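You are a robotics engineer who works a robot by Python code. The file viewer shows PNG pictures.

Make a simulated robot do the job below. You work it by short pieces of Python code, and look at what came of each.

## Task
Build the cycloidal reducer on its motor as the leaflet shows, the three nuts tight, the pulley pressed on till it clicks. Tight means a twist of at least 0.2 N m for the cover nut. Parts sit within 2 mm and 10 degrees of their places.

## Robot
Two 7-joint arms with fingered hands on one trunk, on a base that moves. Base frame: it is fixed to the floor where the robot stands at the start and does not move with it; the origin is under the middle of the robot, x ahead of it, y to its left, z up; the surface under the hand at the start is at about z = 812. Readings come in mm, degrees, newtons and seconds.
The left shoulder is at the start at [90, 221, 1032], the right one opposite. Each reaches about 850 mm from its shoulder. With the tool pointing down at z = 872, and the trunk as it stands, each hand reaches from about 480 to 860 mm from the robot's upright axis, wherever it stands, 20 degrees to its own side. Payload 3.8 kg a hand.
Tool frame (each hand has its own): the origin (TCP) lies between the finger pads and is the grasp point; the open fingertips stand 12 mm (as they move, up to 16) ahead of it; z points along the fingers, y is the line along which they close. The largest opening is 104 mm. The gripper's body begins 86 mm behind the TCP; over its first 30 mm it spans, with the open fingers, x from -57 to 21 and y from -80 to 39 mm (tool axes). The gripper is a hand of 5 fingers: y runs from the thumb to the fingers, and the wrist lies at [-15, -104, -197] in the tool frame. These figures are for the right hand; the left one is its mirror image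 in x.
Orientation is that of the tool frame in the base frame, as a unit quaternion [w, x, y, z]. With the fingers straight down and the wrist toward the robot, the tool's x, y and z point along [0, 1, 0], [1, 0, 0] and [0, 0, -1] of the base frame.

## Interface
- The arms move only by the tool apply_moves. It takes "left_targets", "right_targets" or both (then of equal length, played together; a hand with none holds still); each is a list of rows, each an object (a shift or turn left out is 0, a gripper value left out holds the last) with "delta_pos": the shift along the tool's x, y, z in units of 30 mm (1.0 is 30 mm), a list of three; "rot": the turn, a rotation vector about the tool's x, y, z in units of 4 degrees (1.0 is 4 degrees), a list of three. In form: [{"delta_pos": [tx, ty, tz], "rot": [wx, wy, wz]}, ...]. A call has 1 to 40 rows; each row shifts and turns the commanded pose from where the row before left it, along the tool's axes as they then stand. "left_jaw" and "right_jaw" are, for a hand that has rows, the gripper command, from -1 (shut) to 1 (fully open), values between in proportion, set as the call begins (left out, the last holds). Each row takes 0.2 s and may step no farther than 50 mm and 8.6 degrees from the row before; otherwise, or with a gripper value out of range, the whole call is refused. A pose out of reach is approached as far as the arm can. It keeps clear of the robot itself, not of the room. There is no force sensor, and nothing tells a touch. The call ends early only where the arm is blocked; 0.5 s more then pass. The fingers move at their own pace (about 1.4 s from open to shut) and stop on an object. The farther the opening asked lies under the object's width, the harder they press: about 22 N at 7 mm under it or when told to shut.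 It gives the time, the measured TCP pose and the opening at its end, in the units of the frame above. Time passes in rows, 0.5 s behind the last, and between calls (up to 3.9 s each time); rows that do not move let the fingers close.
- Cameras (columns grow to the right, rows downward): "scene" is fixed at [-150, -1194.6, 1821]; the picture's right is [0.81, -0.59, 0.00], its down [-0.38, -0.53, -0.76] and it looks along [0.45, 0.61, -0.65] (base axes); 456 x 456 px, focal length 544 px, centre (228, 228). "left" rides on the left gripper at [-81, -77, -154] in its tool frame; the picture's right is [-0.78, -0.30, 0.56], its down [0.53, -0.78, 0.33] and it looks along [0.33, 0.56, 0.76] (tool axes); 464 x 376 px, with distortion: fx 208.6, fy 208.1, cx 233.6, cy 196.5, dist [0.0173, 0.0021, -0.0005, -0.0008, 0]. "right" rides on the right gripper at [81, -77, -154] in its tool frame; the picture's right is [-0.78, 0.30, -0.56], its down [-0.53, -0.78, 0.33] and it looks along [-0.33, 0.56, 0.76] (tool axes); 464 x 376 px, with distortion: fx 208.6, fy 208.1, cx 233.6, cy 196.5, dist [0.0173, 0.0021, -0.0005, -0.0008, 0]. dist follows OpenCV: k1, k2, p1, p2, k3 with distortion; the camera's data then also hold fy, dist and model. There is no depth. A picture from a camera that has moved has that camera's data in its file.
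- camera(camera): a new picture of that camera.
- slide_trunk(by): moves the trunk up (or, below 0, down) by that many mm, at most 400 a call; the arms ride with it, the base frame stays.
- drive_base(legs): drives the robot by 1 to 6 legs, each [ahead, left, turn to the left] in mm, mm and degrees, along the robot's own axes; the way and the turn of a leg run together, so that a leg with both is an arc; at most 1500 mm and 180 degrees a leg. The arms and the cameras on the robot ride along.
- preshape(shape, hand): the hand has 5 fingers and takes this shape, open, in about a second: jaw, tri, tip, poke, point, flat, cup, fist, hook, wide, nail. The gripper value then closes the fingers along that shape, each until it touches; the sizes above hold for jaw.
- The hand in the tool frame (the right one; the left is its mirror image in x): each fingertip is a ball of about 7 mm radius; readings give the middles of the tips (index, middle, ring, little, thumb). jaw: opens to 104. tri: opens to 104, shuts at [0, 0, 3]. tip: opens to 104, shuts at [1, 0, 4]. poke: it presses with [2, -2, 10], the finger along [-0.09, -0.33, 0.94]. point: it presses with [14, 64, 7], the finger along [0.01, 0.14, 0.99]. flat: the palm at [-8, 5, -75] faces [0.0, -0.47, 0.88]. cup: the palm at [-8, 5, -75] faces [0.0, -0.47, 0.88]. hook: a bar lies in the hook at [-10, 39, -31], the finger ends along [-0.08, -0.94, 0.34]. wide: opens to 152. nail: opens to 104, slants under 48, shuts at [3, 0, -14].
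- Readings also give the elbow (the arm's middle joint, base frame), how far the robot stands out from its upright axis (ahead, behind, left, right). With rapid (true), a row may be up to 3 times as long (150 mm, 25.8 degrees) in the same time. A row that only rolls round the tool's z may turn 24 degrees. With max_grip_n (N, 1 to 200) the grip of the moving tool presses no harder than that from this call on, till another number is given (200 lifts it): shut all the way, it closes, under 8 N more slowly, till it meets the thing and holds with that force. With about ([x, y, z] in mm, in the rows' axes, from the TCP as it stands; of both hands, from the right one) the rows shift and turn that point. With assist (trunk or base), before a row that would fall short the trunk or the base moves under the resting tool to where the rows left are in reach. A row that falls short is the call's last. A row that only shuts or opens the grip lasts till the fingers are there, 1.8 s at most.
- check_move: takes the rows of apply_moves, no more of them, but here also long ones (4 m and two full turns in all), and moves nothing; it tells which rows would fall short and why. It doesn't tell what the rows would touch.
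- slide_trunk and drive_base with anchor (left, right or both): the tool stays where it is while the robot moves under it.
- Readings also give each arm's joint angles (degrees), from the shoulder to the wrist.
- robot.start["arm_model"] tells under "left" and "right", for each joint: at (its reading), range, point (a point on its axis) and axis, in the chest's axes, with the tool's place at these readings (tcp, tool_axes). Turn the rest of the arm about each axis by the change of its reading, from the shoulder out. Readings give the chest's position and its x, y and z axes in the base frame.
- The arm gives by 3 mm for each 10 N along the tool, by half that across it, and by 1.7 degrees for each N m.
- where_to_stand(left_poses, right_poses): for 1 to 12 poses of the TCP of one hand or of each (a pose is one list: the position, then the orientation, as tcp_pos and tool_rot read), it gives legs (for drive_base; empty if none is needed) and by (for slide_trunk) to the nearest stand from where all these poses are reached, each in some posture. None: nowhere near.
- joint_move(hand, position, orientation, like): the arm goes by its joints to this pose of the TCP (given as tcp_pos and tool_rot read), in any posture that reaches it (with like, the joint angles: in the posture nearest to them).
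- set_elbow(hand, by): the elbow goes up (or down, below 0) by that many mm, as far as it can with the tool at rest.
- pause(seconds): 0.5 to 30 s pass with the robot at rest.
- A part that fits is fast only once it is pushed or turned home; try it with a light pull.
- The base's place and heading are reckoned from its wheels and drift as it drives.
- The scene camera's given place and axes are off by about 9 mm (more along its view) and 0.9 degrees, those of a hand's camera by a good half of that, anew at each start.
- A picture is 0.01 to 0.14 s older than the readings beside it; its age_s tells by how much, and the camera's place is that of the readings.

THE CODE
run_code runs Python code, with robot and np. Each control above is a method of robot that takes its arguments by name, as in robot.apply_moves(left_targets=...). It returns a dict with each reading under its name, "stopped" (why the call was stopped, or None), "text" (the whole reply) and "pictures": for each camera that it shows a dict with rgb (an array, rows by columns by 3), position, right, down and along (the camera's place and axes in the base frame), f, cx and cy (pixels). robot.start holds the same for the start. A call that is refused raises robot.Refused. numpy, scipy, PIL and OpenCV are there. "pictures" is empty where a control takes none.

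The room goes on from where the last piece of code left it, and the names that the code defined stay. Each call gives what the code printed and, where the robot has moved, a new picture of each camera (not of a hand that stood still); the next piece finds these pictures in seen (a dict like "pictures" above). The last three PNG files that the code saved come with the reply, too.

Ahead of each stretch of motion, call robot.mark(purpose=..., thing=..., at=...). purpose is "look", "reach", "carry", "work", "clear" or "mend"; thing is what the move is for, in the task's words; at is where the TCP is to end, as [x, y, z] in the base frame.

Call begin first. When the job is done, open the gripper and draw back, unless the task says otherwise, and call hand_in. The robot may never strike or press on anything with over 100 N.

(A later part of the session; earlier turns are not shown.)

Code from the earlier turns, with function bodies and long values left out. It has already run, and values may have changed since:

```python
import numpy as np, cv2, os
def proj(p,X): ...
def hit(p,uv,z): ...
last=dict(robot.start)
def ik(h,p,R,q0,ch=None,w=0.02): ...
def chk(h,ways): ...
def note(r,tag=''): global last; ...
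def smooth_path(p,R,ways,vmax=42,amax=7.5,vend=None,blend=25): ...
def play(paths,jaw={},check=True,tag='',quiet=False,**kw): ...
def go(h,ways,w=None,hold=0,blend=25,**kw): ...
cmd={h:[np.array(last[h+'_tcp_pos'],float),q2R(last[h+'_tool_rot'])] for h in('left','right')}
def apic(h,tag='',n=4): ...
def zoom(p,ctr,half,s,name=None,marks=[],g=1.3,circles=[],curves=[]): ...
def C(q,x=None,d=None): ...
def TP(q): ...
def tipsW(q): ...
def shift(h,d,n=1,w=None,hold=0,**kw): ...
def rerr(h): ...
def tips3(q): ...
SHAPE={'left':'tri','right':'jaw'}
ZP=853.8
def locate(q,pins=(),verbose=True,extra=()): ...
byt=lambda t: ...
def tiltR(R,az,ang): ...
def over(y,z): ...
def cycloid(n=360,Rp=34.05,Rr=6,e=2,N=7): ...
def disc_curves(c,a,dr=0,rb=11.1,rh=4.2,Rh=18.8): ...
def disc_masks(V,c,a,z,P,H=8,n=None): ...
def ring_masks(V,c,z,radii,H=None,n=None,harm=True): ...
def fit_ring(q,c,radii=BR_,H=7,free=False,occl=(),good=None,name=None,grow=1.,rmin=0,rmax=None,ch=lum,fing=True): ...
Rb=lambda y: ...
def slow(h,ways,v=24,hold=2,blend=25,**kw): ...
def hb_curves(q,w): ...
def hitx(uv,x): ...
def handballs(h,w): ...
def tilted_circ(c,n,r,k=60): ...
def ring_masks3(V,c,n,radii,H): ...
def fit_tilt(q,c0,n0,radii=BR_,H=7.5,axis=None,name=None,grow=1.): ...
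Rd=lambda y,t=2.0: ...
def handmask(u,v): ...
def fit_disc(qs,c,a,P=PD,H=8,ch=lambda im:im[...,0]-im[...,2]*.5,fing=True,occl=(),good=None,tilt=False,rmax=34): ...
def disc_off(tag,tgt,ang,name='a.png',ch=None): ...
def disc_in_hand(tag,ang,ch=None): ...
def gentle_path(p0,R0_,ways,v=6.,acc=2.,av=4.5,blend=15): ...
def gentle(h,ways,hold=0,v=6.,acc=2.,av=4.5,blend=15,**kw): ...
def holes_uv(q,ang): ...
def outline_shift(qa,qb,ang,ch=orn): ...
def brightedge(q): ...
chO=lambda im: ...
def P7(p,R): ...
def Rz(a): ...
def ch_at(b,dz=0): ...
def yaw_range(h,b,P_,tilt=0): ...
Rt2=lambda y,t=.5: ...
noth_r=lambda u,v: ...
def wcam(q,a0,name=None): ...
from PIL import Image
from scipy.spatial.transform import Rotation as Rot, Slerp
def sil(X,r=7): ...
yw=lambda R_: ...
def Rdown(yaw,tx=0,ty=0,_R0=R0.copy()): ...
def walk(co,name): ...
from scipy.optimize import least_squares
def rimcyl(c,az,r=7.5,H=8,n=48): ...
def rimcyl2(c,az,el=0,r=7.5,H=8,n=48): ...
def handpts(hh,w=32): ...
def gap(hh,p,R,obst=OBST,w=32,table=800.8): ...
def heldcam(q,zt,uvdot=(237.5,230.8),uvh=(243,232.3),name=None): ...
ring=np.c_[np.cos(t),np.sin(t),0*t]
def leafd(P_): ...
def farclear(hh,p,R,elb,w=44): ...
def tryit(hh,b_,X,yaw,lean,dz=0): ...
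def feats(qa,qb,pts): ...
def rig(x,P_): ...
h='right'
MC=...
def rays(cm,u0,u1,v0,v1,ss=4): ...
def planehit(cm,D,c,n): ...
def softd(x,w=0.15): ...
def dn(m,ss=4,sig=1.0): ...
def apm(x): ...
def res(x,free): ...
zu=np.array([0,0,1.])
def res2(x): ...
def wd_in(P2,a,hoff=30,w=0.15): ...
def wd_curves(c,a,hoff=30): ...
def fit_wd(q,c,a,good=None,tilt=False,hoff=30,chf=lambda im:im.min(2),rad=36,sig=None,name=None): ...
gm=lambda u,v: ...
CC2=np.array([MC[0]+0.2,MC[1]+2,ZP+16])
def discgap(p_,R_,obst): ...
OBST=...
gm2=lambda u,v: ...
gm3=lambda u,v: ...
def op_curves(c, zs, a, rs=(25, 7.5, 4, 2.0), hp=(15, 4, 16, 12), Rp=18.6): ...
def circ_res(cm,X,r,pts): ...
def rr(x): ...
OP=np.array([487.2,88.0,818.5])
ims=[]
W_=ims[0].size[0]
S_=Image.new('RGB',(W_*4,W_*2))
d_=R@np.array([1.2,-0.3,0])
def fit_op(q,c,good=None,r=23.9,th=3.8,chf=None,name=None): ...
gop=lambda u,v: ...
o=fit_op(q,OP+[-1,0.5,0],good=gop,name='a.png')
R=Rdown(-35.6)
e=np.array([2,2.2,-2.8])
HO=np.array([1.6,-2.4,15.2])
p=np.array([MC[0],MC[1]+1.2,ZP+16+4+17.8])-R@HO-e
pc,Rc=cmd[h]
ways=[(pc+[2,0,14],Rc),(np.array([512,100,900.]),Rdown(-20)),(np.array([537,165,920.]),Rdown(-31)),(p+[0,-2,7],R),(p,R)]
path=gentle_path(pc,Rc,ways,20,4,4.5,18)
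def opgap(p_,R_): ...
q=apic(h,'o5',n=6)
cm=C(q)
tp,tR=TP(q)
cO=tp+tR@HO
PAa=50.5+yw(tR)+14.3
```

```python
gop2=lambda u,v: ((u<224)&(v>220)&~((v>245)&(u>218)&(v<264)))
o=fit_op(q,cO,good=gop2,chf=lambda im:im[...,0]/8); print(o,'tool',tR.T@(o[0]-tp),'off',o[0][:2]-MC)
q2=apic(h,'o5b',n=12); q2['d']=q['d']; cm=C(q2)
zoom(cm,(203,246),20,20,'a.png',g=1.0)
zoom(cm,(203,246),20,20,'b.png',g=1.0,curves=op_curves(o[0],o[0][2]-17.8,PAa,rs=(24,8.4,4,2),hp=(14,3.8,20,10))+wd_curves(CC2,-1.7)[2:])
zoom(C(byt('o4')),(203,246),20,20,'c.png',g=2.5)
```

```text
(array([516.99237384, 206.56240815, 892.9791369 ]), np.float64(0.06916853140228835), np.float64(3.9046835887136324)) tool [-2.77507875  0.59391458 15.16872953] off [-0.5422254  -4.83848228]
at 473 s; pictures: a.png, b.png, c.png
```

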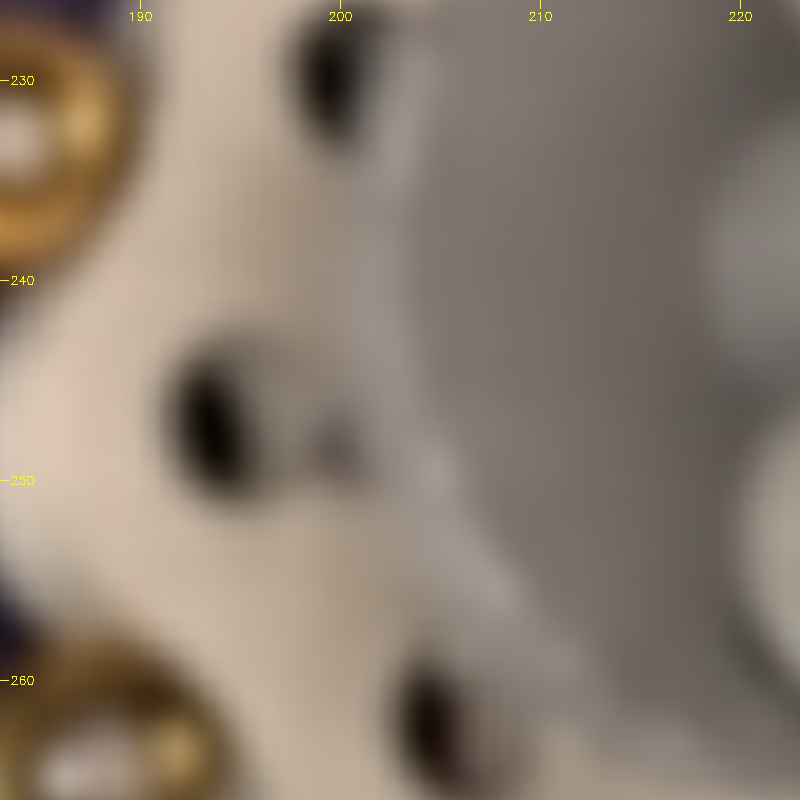

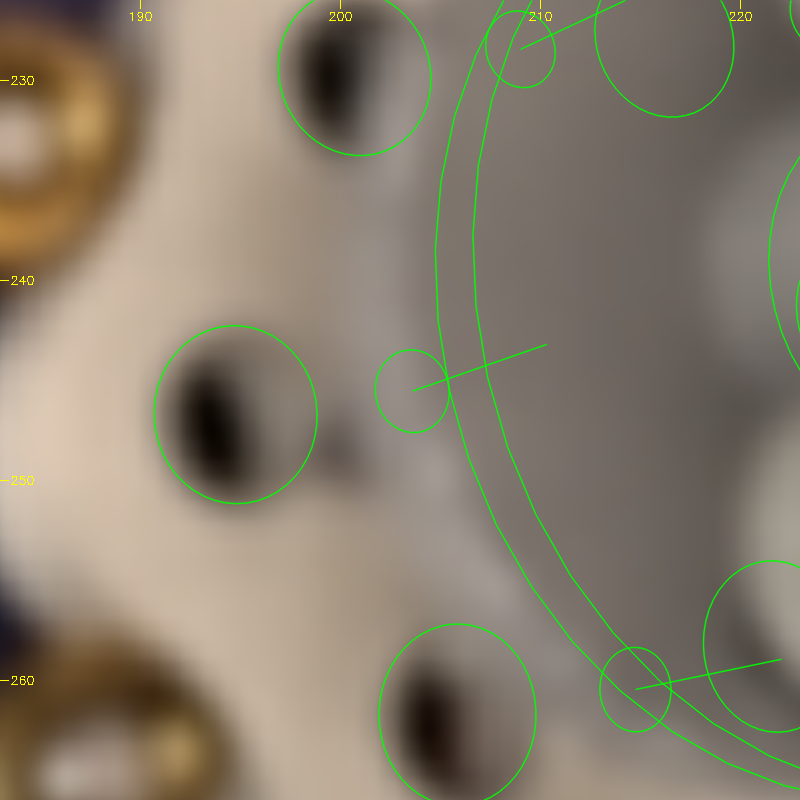

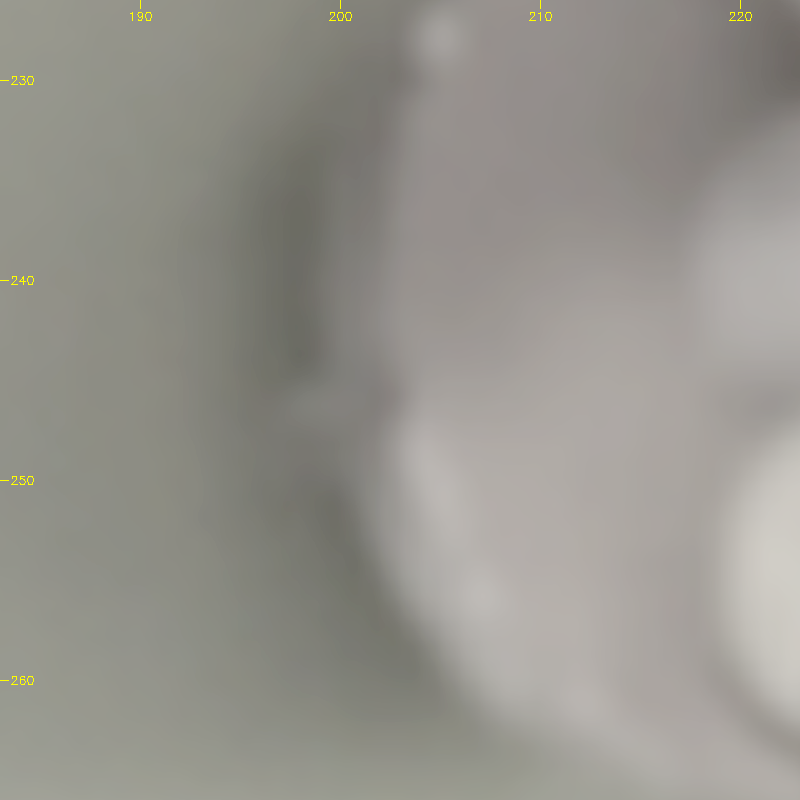

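```python
chb=lambda im: im[...,2]/im[...,0]*100
o=fit_op(q2,cO,good=gop2,chf=chb); print(o,'tool',tR.T@(o[0]-tp),'off',o[0][:2]-MC)
def showch(x_,chf,lo,hi,name,ctr=(206,243),curves=[]):
    c_=C(x_); y=chf(x_['rgb'].astype(float)+1e-3); c_['rgb']=np.repeat(np.clip((y-lo)/(hi-lo)*255,0,255)[...,None],3,2).astype(np.uint8)
    zoom(c_,ctr,28,14,name,g=1.0,curves=curves)
showch(q2,chb,75,100,'a.png',curves=op_curves(o[0],o[0][2]-17.8,PAa,rs=(24,8.4,4,2),hp=(14,3.8,20,10)))
x4=byt('o4'); t4,R4=TP(x4); c4=t4+R4@HO
showch(x4,lambda im:(im[...,0]+im[...,2]-2*im[...,1])/im.sum(2)*300,-20,5,'b.png',curves=op_curves(c4,c4[2]-17.8,50.5,rs=(24,8.4,4,2),hp=(14,3.8,20,10)))
```

```text
(array([516.48927558, 214.32881975, 892.9791369 ]), np.float64(-2.070387979065679), np.float64(4.490278178244077)) tool [ 3.20838367 -4.38266662 15.21427153] off [-1.04532366  2.92792933]
at 473 s; pictures: a.png, b.png
```

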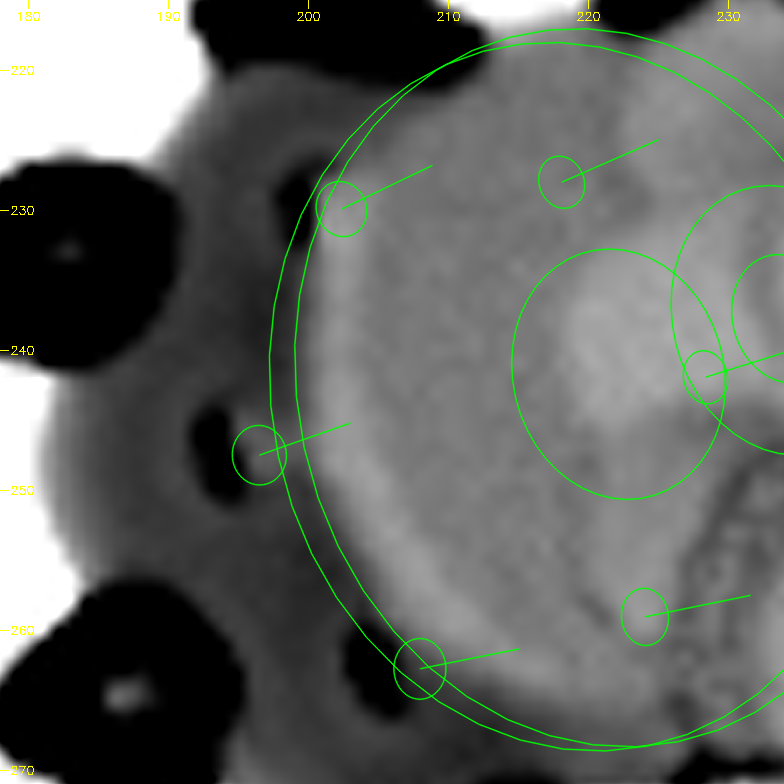

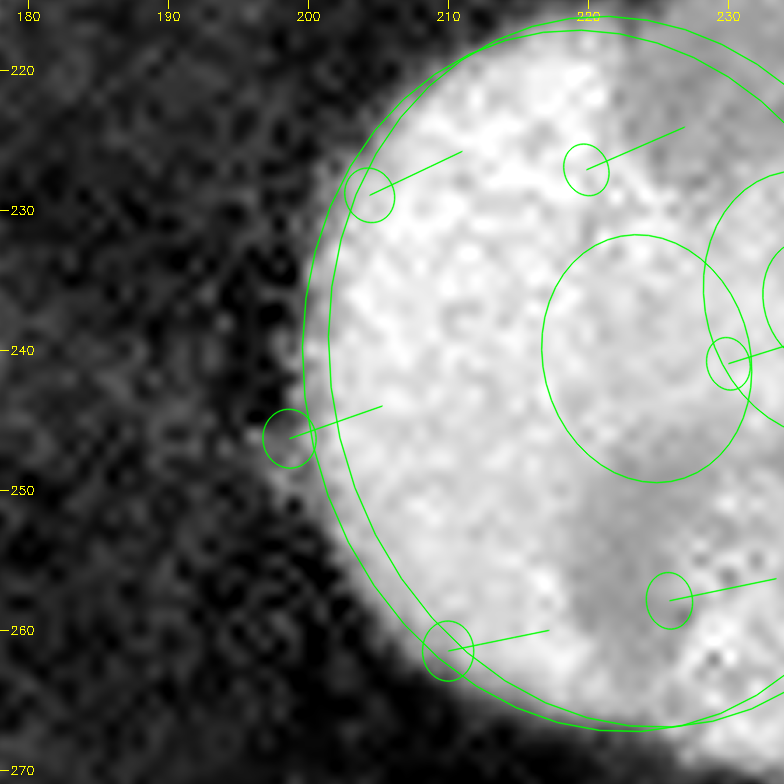

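```python
HO=np.array([1.4,-1.4,15.2]); pc,Rc=cmd[h]; R=Rdown(-39.0); e0=rerr(h)
play({h:[(pc+[-0.3,2.0,-1.5],R),(pc+[-0.3,2.0,-4],R),(pc+[-0.3,2.0,-6.5],R),(pc+[-0.3,2.0,-8.5],R)]})
q=apic(h,'o6',n=10); locate(q); cm=C(q); tp,tR=TP(q); print(q['tips'][[0,1,4]].tolist(),q['w'],yw(tR),rerr(h)-e0)
cO=tp+tR@HO; PAa=53.8+yw(tR)+14.3; print('off',cO[:2]-MC,'pin tips',cO[2]-17.8-ZP-16,PAa)
zoom(cm,(215,243),36,11,'a.png',g=1.1,curves=op_curves(cO,cO[2]-17.8,PAa,rs=(24,8.4,4,2),hp=(14,3.8,20,10))+wd_curves(CC2,-1.7)[2:])
zoom(cm,(215,243),36,11,'b.png',g=1.1)
```

```text
right tcp [517.9 211.8 898.4] err [ 1.6  2.1 -2.7] roterr [ 0.31 -0.11 -0.33] w 9.4 elbow [557.0, -29.3, 1162.6] q [ 141   34 -121  100  -78  110  -23]
locate [ 0.77 -0.53  0.75  0.16  0.03 -0.  ] rim pts 104 med 0.21 pins []
[[9.1, 10.2, 4.1], [-9.4, 7.4, 3.1], [0.7, -15.8, 3.8]] 9.4 -39.3 [-0.8  0.3 -1.8]
off [0.46006853 2.54447195] pin tips -3.1387505992162232 28.8
at 474 s; pictures: scene, right, a.png, b.png
```

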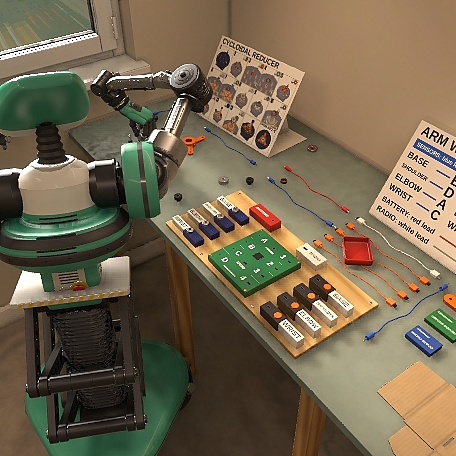

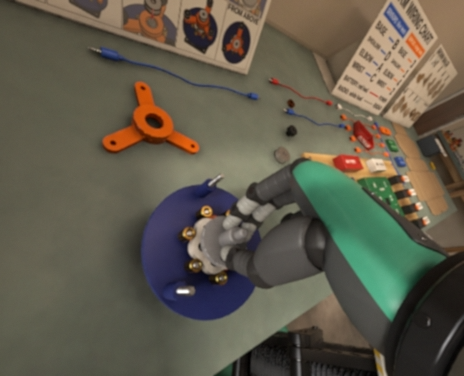

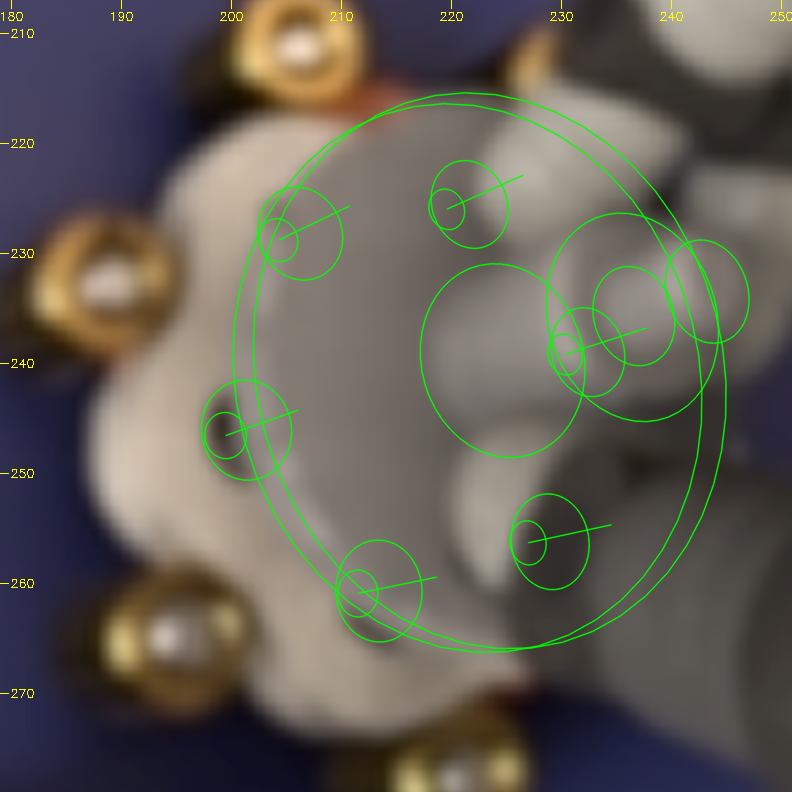

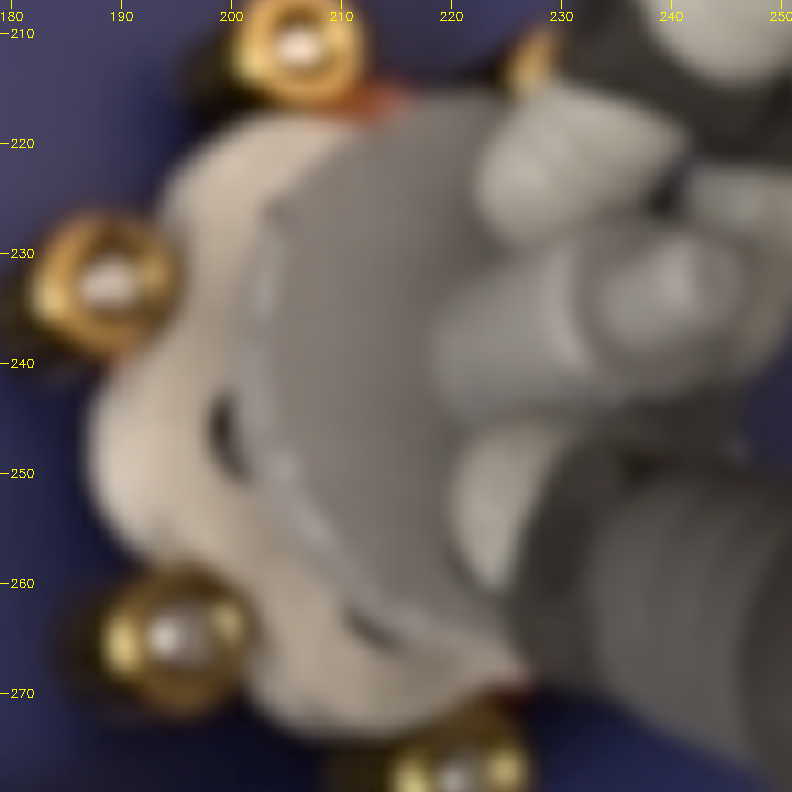

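```python
pc,Rc=cmd[h]; e0=rerr(h)
play({h:[(pc+[-0.3,-1.4,-2],Rc),(pc+[-0.4,-2.8,-3.3],Rc),(pc+[-0.4,-2.8,-4.8],Rc),(pc+[-0.4,-2.7,-6.2],Rc),(pc+[-0.4,-2.6,-7.5],Rc)]})
q=apic(h,'o7',n=8); locate(q); cm=C(q); tp,tR=TP(q); print(q['tips'][[0,1,4]].tolist(),q['w'],yw(tR),rerr(h)-e0)
cO=tp+tR@HO; print('off',cO[:2]-MC,'pin tips',cO[2]-17.8-ZP-16)
zoom(cm,(215,243),36,11,'a.png',g=1.1,curves=op_curves(cO,cO[2]-17.8,PAa,rs=(24,8.4,4,2),hp=(14,3.8,20,10))[:6])
zoom(cm,(215,243),36,11,'b.png',g=1.1)
```

```text
right tcp [516.9 208.1 890.1] err [ 1.   1.  -3.5] roterr [ 0.31 -0.11 -0.33] w 9.4 elbow [558.7, -31.5, 1159.1] q [ 140   34 -122  101  -78  110  -22]
locate [ 0.83 -0.78  0.79  0.13  0.02 -0.  ] rim pts 104 med 0.19 pins []
[[9.1, 10.2, 4.1], [-9.4, 7.4, 3.1], [0.7, -15.8, 3.8]] 9.4 -39.3 [-0.6 -1.1 -0.8]
off [-0.27575326 -1.68592182] pin tips -11.001635427152564
at 475 s; pictures: scene, right, a.png, b.png
```

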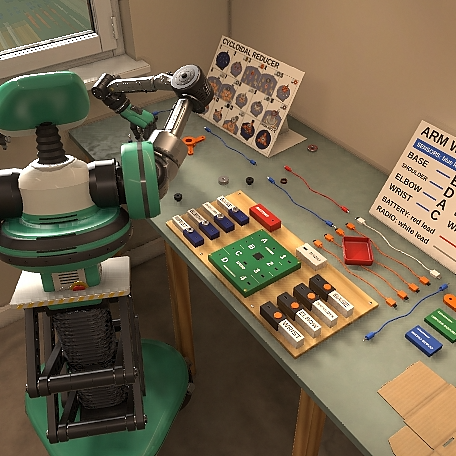

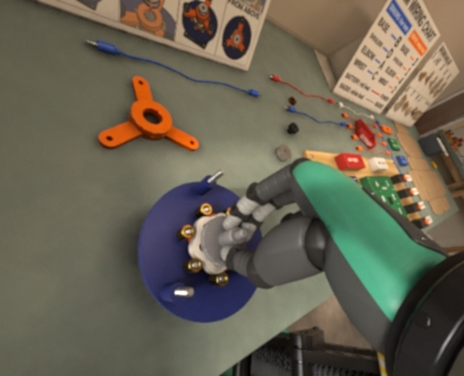

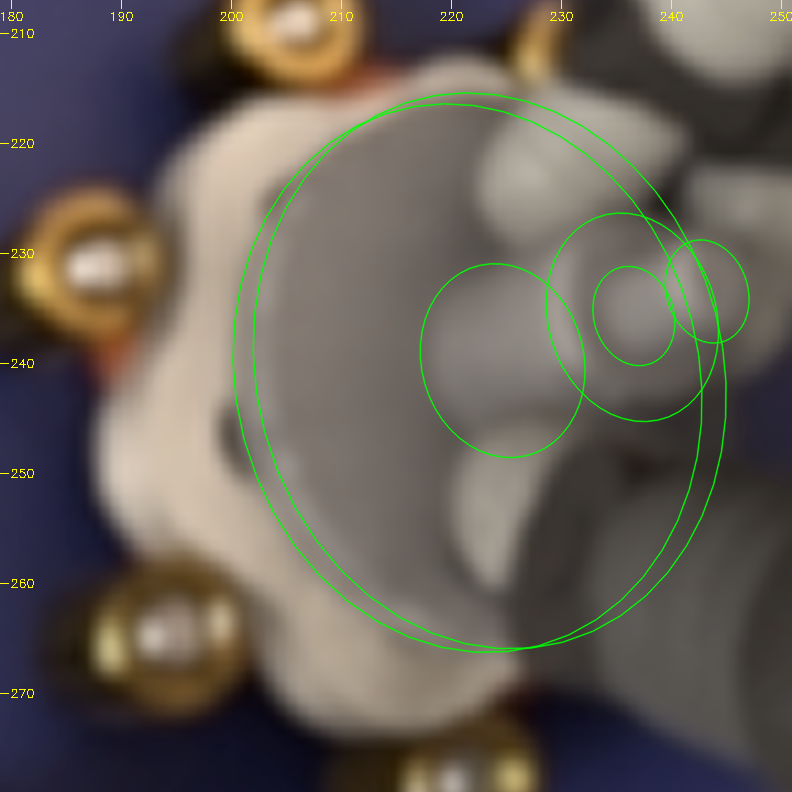

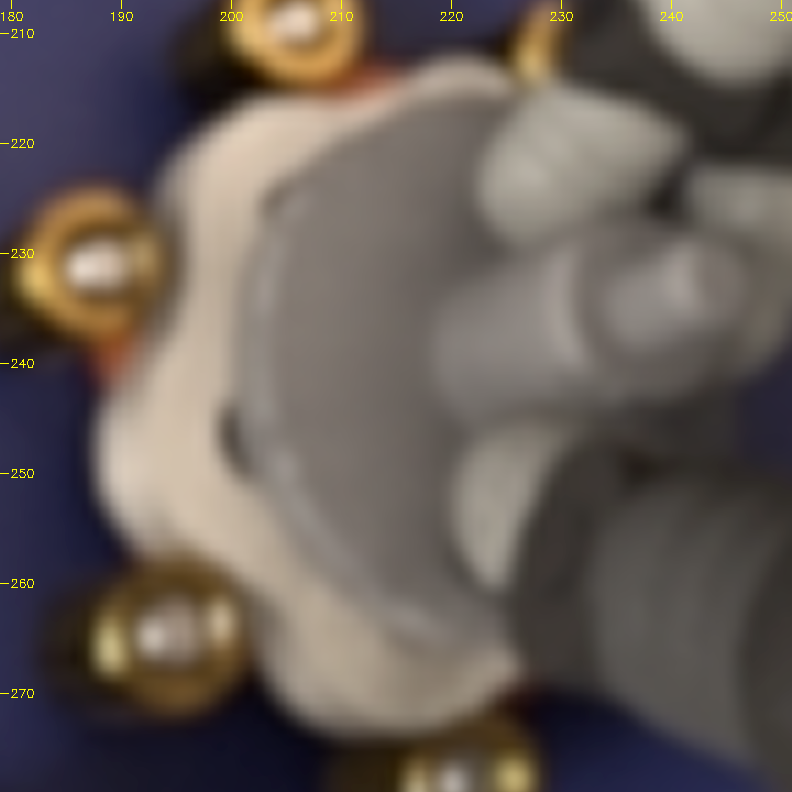

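```python
pc,Rc=cmd[h]; e0=rerr(h)
play({h:[(pc+[0.2,1.2,-1.8],Rc),(pc+[0.2,1.3,-3.8],Rc)]})
q=apic(h,'o8',n=4); locate(q); tp,tR=TP(q); cO=tp+tR@HO; print('off',cO[:2]-MC,'pin tips',cO[2]-17.8-ZP-16,rerr(h)-e0)
zoom(C(q),(215,243),36,11,'a.png',g=1.1,curves=op_curves(cO,cO[2]-17.8,PAa,rs=(24,8.4,4,2),hp=(14,3.8,20,10))[:6])
robot.mark(purpose='clear',thing='output plate',at=[519,209,930])
pc,Rc=cmd[h]
play({h:[(pc,Rc),(pc,Rc),(pc+[0,0,4],Rc),(pc+[0,0,16],Rc),(pc+[0,0,32],Rc),(pc+[0,0,42],Rc)]},jaw={h:34})
q=apic(h,'o9',n=8); locate(q); cm=C(q)
cO=np.r_[MC,ZP+16+3.8]
zoom(cm,proj(cm,cO),40,10,'b.png',g=1.2,curves=op_curves(cO,cO[2]-17.8,PAa,rs=(24,8.4,4,2),hp=(14,3.8,20,10))[:6])
zoom(cm,proj(cm,cO),40,10,'c.png',g=1.2)
```

```text
right tcp [517.2 210.5 888.4] err [ 1.1  2.1 -1.4] roterr [ 0.31 -0.11 -0.33] w 9.5 elbow [560.3, -29.4, 1157.1] q [ 140   34 -122  100  -78  109  -22]
locate [ 0.36 -0.93 -0.28  0.18  0.03 -0.  ] rim pts 100 med 0.21 pins []
off [-0.54478125  0.21376802] pin tips -13.798569661804208 [0.1 1.1 2.1]
right tcp [518.6 211.9 929.6] err [ 2.5  3.5 -2.2] roterr [ 0.26 -0.   -0.33] w 36.1 elbow [544.7, -39.1, 1184.8] q [ 146   32 -124   99  -74  111  -26]
locate [ 0.59 -1.6  -0.31  0.18 -0.   -0.  ] rim pts 121 med 0.2 pins []
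at 478 s; pictures: scene, right, a.png, b.png, c.png
```

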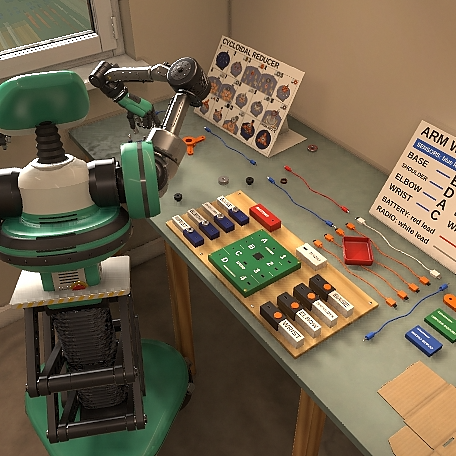

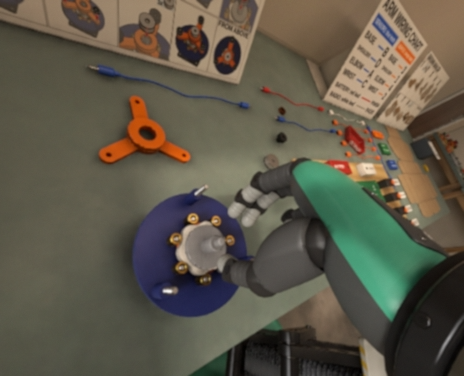

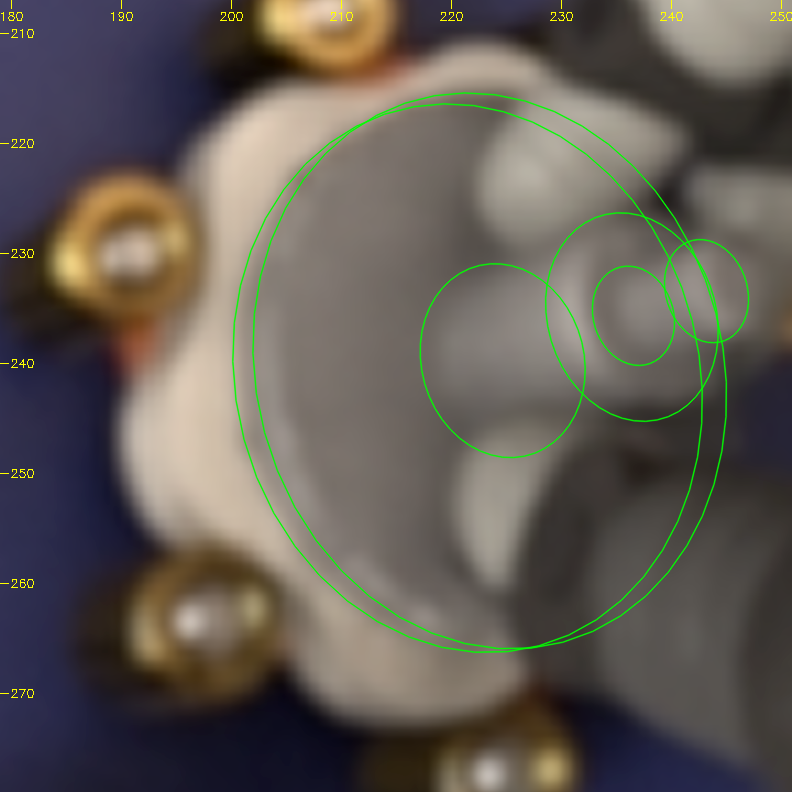

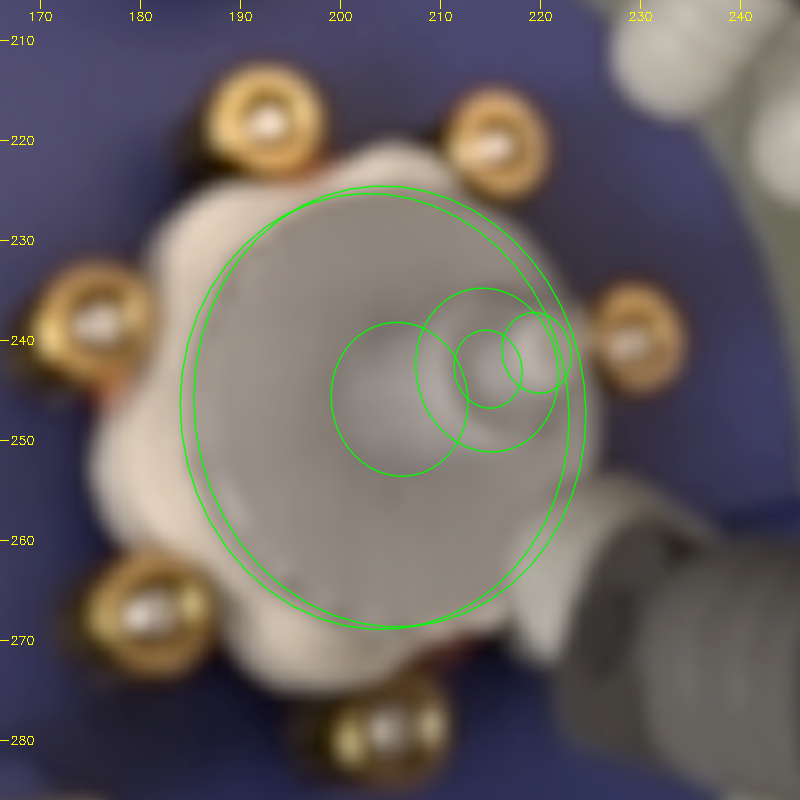

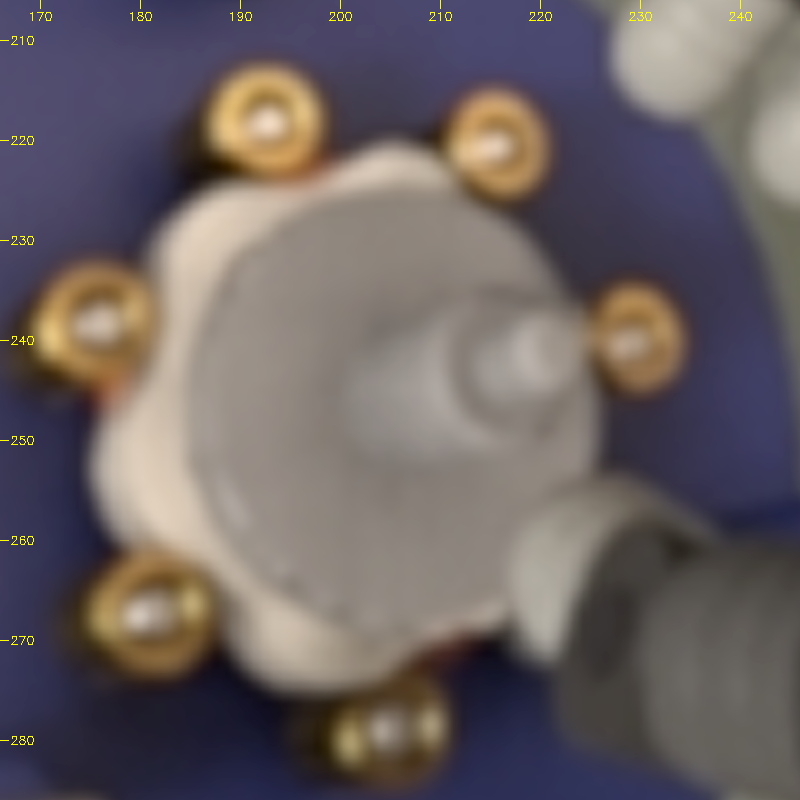

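```python
qa=q
robot.mark(purpose='reach',thing='red bearing',at=[1018,-58,795])
go(h,[(np.array([590,170,935.]),Rdown(-15)),(np.array([650,130,905.]),Rdown(0))])
r=robot.preshape(shape='nail',hand='right'); note(r); SHAPE['right']='nail'
q=apic(h,'o10',n=8); locate(q); cm=C(q)
zoom(cm,proj(cm,cO),44,9,'b.png',g=1.2,curves=op_curves(cO,cO[2]-17.8,PAa,rs=(24,8.4,4,2),hp=(14,3.8,20,10))[:6])
zoom(cm,proj(cm,cO),44,9,'c.png',g=1.2)
```

```text
right tcp [651.4 128.6 901.2] err [ 1.4 -1.4 -3.8] roterr [ 0.08 -0.24 -0.32] w 36.1 elbow [617.1, -208.1, 1094.7] q [ 147   74 -123  121 -114  101  -76]
locate [ 0.32 -0.19 -0.64 -0.01 -0.03  0.  ] rim pts 43 med 0.16 pins []
at 481 s; pictures: scene, right, b.png, c.png
```

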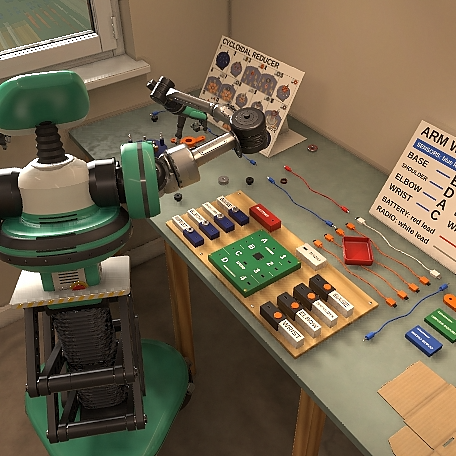

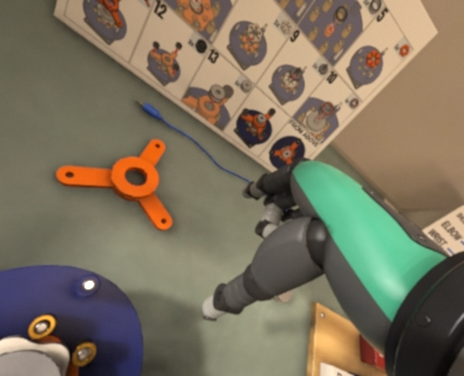

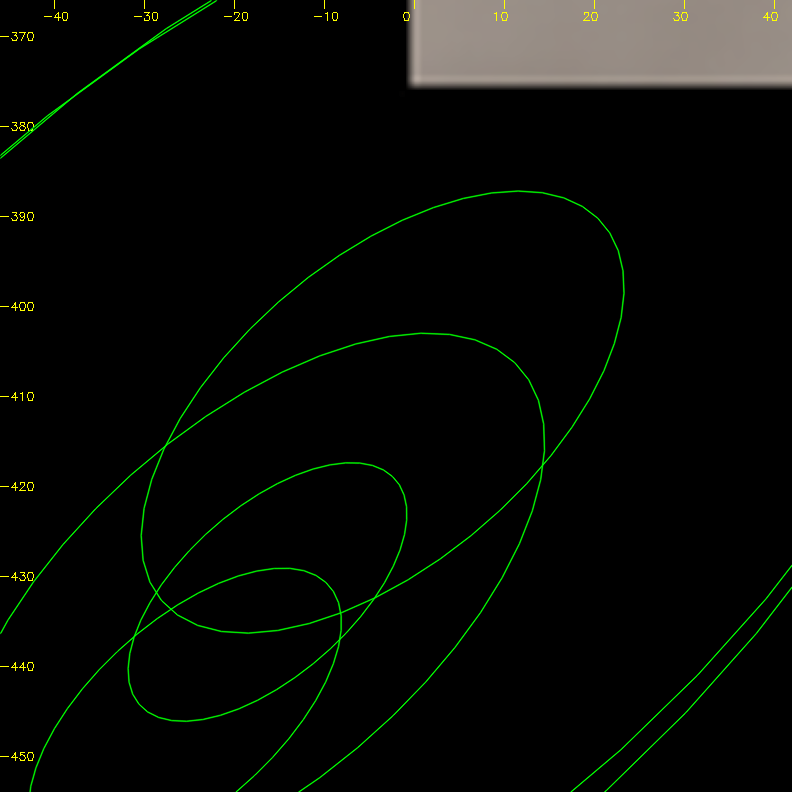

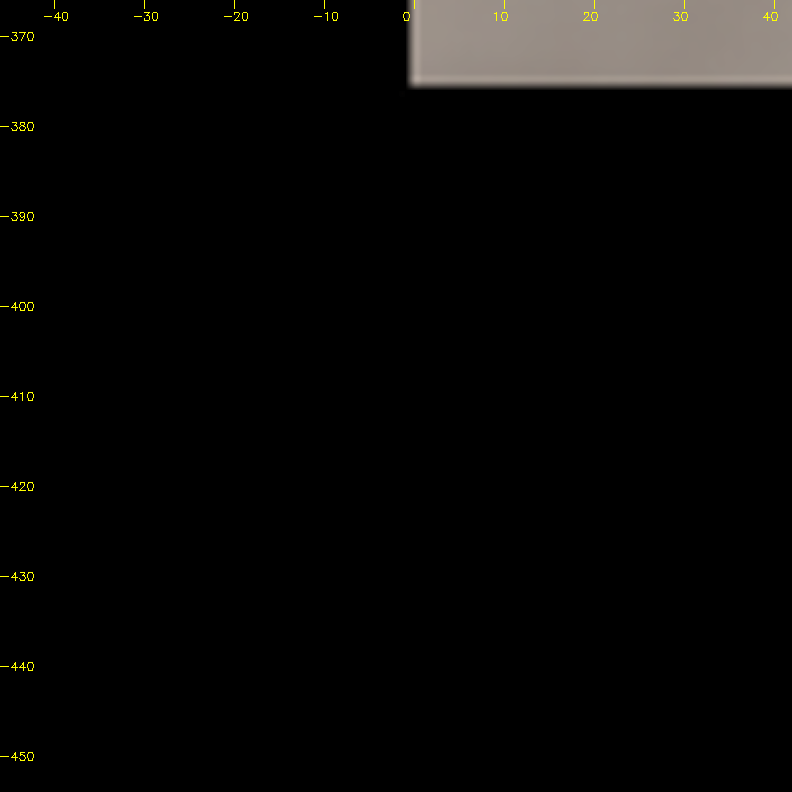

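```python
zoom(cm,(40,345),44,9,'c.png',g=1.2,curves=op_curves(cO,cO[2]-17.8,PAa,rs=(24,8.4,4,2),hp=(14,3.8,20,10))[:2]+wd_curves(CC2,-1.7)[:1])
redch=lambda im:(im[...,0]-im[...,1])/im.sum(2)*300
def fit_red(q,c,good=None,free=False,rr=(11,15),name=None,tilt=False):
    cm=C(q); U=np.array(proj(cm,c+22*ring)); u0,v0=U.min(0).astype(int); u1,v1=U.max(0).astype(int)+1
    D=rays(cm,u0,u1,v0,v1,ss=3); im=q['rgb'][v0:v1,u0:u1].astype(float); y=im[...,0]-im[...,1]
    UU,VV=np.meshgrid(np.arange(u0,u1),np.arange(v0,v1)); ok=np.ones(y.shape,bool) if good is None else good(UU,VV)
    ok&=dn(np.linalg.norm(planehit(cm,D,c,zu),axis=-1),3,0.1)<18.5
    def res(x):
        n=Rot.from_rotvec(np.radians([x[4],x[5],0])*tilt).as_matrix()[:,2]
        r_=np.linalg.norm(planehit(cm,D,c+[x[0],x[1],0],n),axis=-1)
        m=dn(softd(r_-rr[1]-x[3]*free,0.25)*(1-softd(r_-rr[0]-x[2]*free,0.25)),3,1.0)
        A_=np.stack([m,m*(UU-UU.mean()),m*(VV-VV.mean()),np.ones(m.shape)],-1)[ok]; k=np.linalg.lstsq(A_,y[ok],rcond=None)[0]; return np.r_[A_@k-y[ok],0.01*x[2:]]
    o=least_squares(res,np.zeros(6),loss='soft_l1',f_scale=4); c2=c+[o.x[0],o.x[1],0]
    if name: zoom(cm,proj(cm,c2),32,12,name,g=1.6,curves=[c2+r_*ring for r_ in (8.7,rr[0]+o.x[2],rr[1]+o.x[3],17.5)]+[c2+17.5*ring-[0,0,10]])
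    return c2,o.x[2:].round(2),np.sqrt(np.mean(o.fun**2))
for z in (808.5,810.5):
    for tg in ('r2','b1','b5'):
        x_=byt(tg); X=hit(C(x_),{'r2':(191,61),'b1':(176,158),'b5':(176,166)}[tg],z); o=fit_red(x_,X,free=True,name='a.png'); print(z,tg,o)
```

```text
808.5 r2 (array([1023.95986249,  -55.42509842,  808.5       ]), array([-1.26,  1.21,  0.  ,  0.  ]), np.float64(2.42275991408133))
808.5 b1 (array([1020.91373636,  -55.76715114,  808.5       ]), array([0.09, 0.35, 0.  , 0.  ]), np.float64(3.147340847440666))
808.5 b5 (array([1021.09333733,  -54.88466139,  808.5       ]), array([0.12, 0.39, 0.  , 0.  ]), np.float64(3.0977184666944404))
810.5 r2 (array([1020.84131416,  -55.44869354,  810.5       ]), array([-1.35,  1.08,  0.  ,  0.  ]), np.float64(2.4084664381329697))
810.5 b1 (array([1019.3974296 ,  -55.91106913,  810.5       ]), array([-0.06,  0.15,  0.  ,  0.  ]), np.float64(3.104540706347186))
810.5 b5 (array([1019.66980254,  -54.9678698 ,  810.5       ]), array([-0.03,  0.19,  0.  ,  0.  ]), np.float64(3.056630404996887))
at 481 s; pictures: c.png, a.png
```

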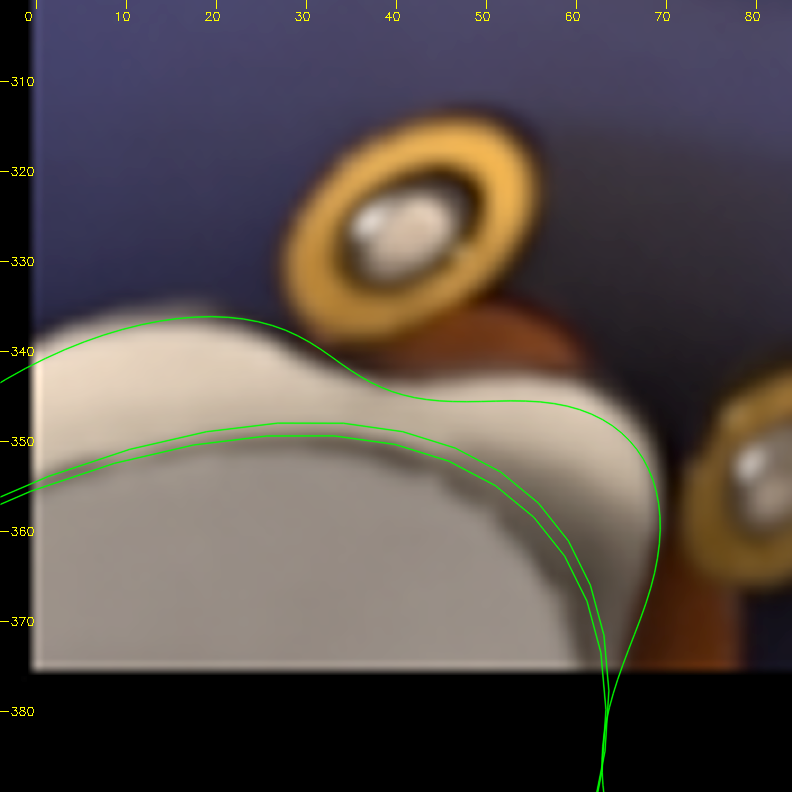

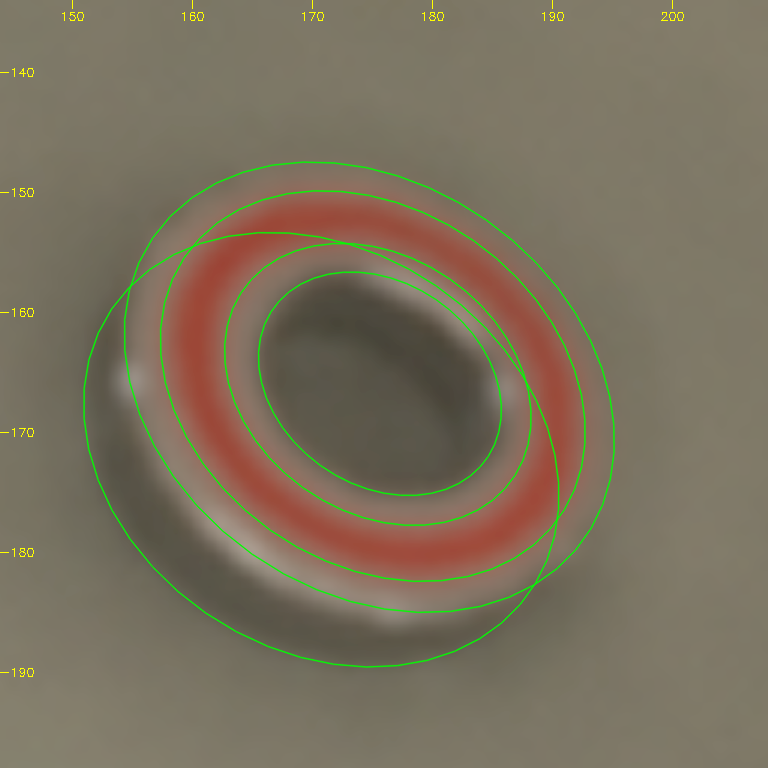

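```python
RR=np.array([1019.5,-55.3,810.5]); NPr=np.array([1.8,-1.0,-14.2])
RRd=tiltR(Rdown(11,0,22),191,1.0); e=np.array([0,-1,-1.5])
p=np.r_[RR[:2],808+13]-RRd@NPr-e; print(p)
ways=[(np.array([800,-60,880.]),Rdown(5,0,8)),(np.array([960,-115,850.]),Rdown(11,0,20)),(p+[-3,-8,10],RRd),(p,RRd)]
path=smooth_path(*cmd[h],ways,vmax=42,blend=22)
qq=np.array(last['right_joint angles']); out=[]
for p_,R_ in path+[(p-[0,0,13],RRd)]:
    qq,er,el=ik(h,p_,R_,qq); c_=farclear(h,p_,R_,el,46); out.append((int(c_[0]),int(c_[1]),round(float(er),1)))
print(out, gap(h,p-[0,0,13]+e,RRd,w=46))
print(chk(h,ways+[(p-[0,0,14],RRd)]))
```

```text
[1020.02204144  -50.47971776  808.67925775]
[(172, 365, 0.0), (149, 340, 0.0), (127, 314, 0.0), (104, 289, 0.0), (82, 263, 0.0), (72, 236, 0.0), (65, 200, 0.0), (73, 161, 0.0), (92, 122, 0.0), (111, 83, 0.0), (88, 49, 0.0), (51, 22, 0.0), (30, 11, 0.7), (28, 11, 0.4)] -0.30230099738923855
every row is in reach
right fingertips at the last pose, as now bent (base frame): [[1073.0, -39.0, 790.0], [1021.0, -77.0, 830.0], [1021.0, -96.0, 834.0], [1022.0, -110.0, 836.0], [961.0, -62.0, 790.0]]
at 481 s; pictures: scene
```

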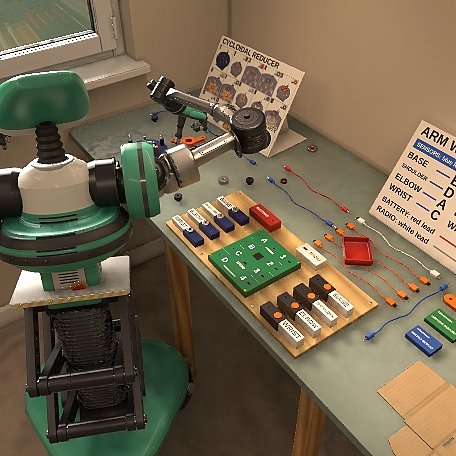

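```python
cb=C(byt('b1')); print([hit(cb,uv,800.6).round().tolist() for uv in ((118,12),(200,92),(268,162))])
zoom(cb,(200,90),70,6,'b.png',g=2.0)
play({h:path},jaw={h:44})
q=apic(h,'r3',n=6); cm=C(q); tp,tR=TP(q); T=tipsW(q); cam=cm
o=fit_red(q,RR,good=lambda u,v: ~((v>248)&(u>222))&~((v<212)&(u>243))); print(o,T,(T[0]+T[1])/2-o[0],q['tips'][[0,4]].tolist())
zoom(cm,proj(cm,RR),44,9,'a.png',g=1.8,curves=[sil(T[0]),sil(T[1]),o[0]+17.5*ring,o[0]+8.7*ring])
```

```text
[[1118.0, 76.0, 801.0], [1120.0, -26.0, 801.0], [1115.0, -139.0, 801.0]]
right tcp [1021.9  -50.4  803.6] err [ 1.9  0.1 -5.1] roterr [ 0.02 -0.09 -0.3 ] w 44.2 elbow [615.9, -235.8, 1028.2] q [ 118   84 -118   41  -59   40 -173]
(array([1020.23336737,  -55.6562766 ,  810.5       ]), array([0., 0., 0., 0.]), np.float64(2.5563606759562028)) [array([1049.99122606,  -50.3527414 ,  818.61878647]), array([992.49661863, -61.17710424, 818.29740632])] [ 1.01055497 -0.10864621  7.9580964 ] [[0.6, 28.8, -14.6], [1.0, -29.7, -15.3]]
at 484 s; pictures: scene, right, b.png, a.png
```

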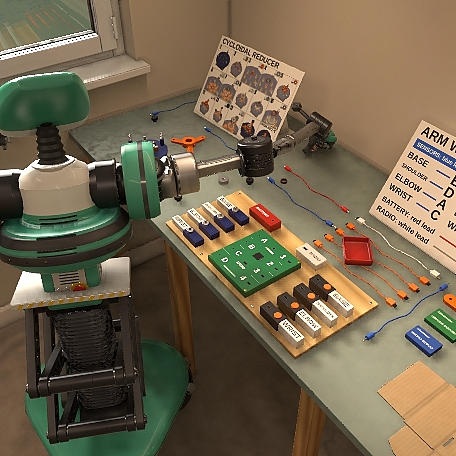

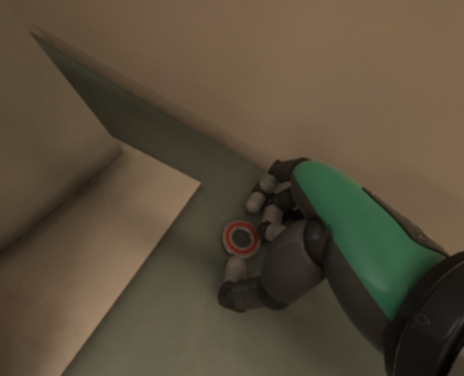

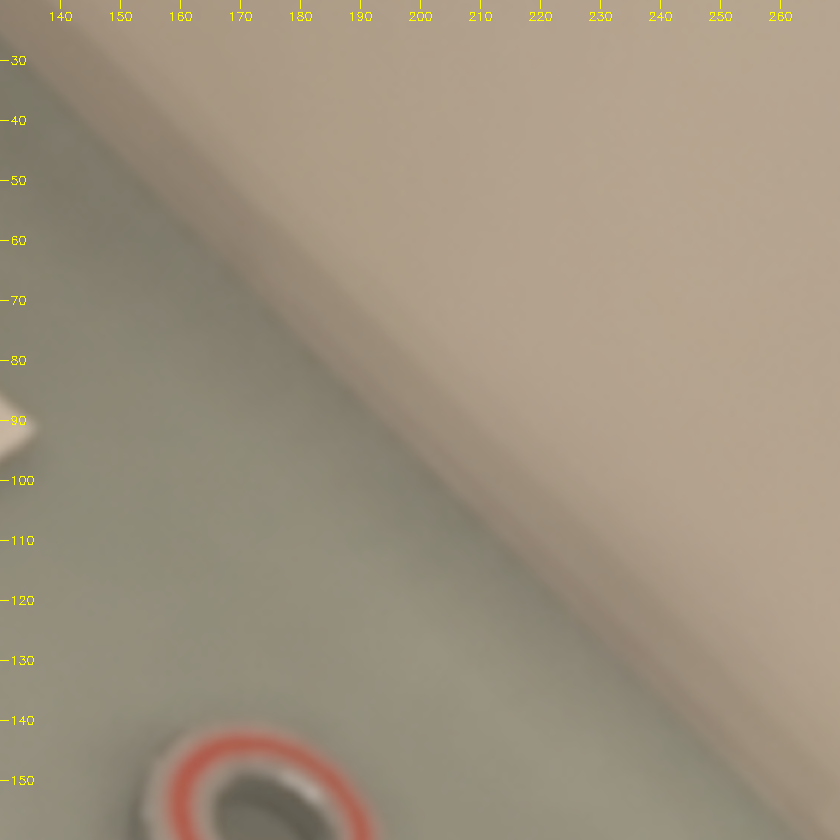

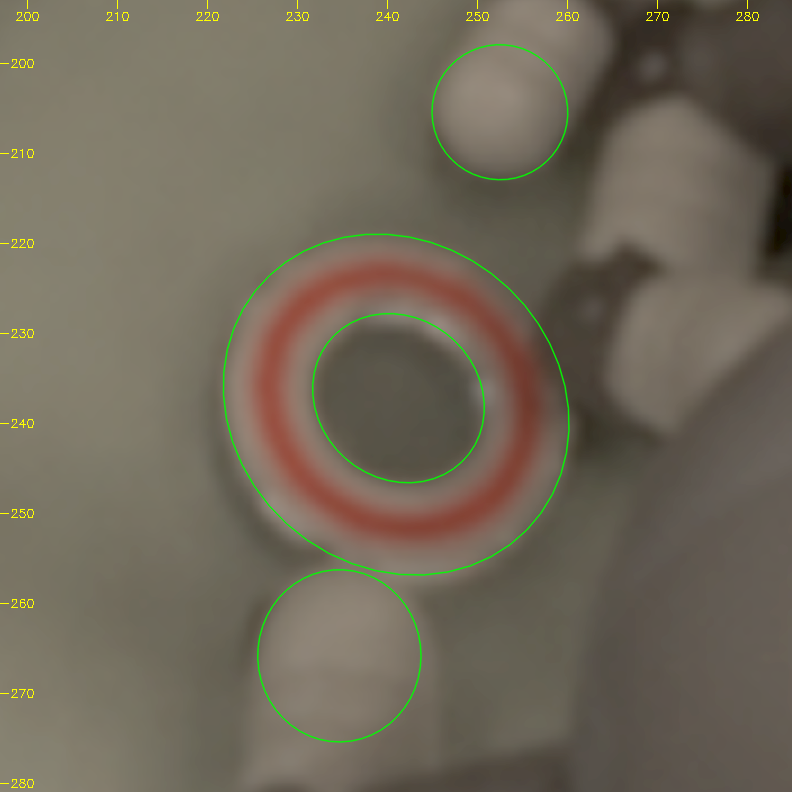

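```python
import inspect
q=apic('right','r_h')
print(q['tips'], TP(q)[0])
c,x,rm=fit_red(q,np.array([1020.2,-55.7,810.5]),name='a.png')
T=tipsW(q); print(c,x,rm,T,(T[0]+T[1])/2-c)
Image.fromarray(q['rgb']).resize((928,752),Image.BICUBIC).save('b.png')
```

```text
[[  0.6  28.8 -14.6]
 [ -9.   -4.  -48. ]
 [-25.   -7.2 -56.3]
 [-36.8  -7.6 -62.6]
 [  1.  -29.7 -15.3]] [1021.0474323   -50.87259431  804.30283189]
[1020.20574322  -55.67107379  810.5       ] [0. 0. 0. 0.] 2.6202227992219176 [array([1049.99122606,  -50.3527414 ,  818.61878647]), array([992.49661863, -61.17710424, 818.29740632])] [ 1.03817913 -0.09384903  7.9580964 ]
at 484 s; pictures: a.png, b.png
```

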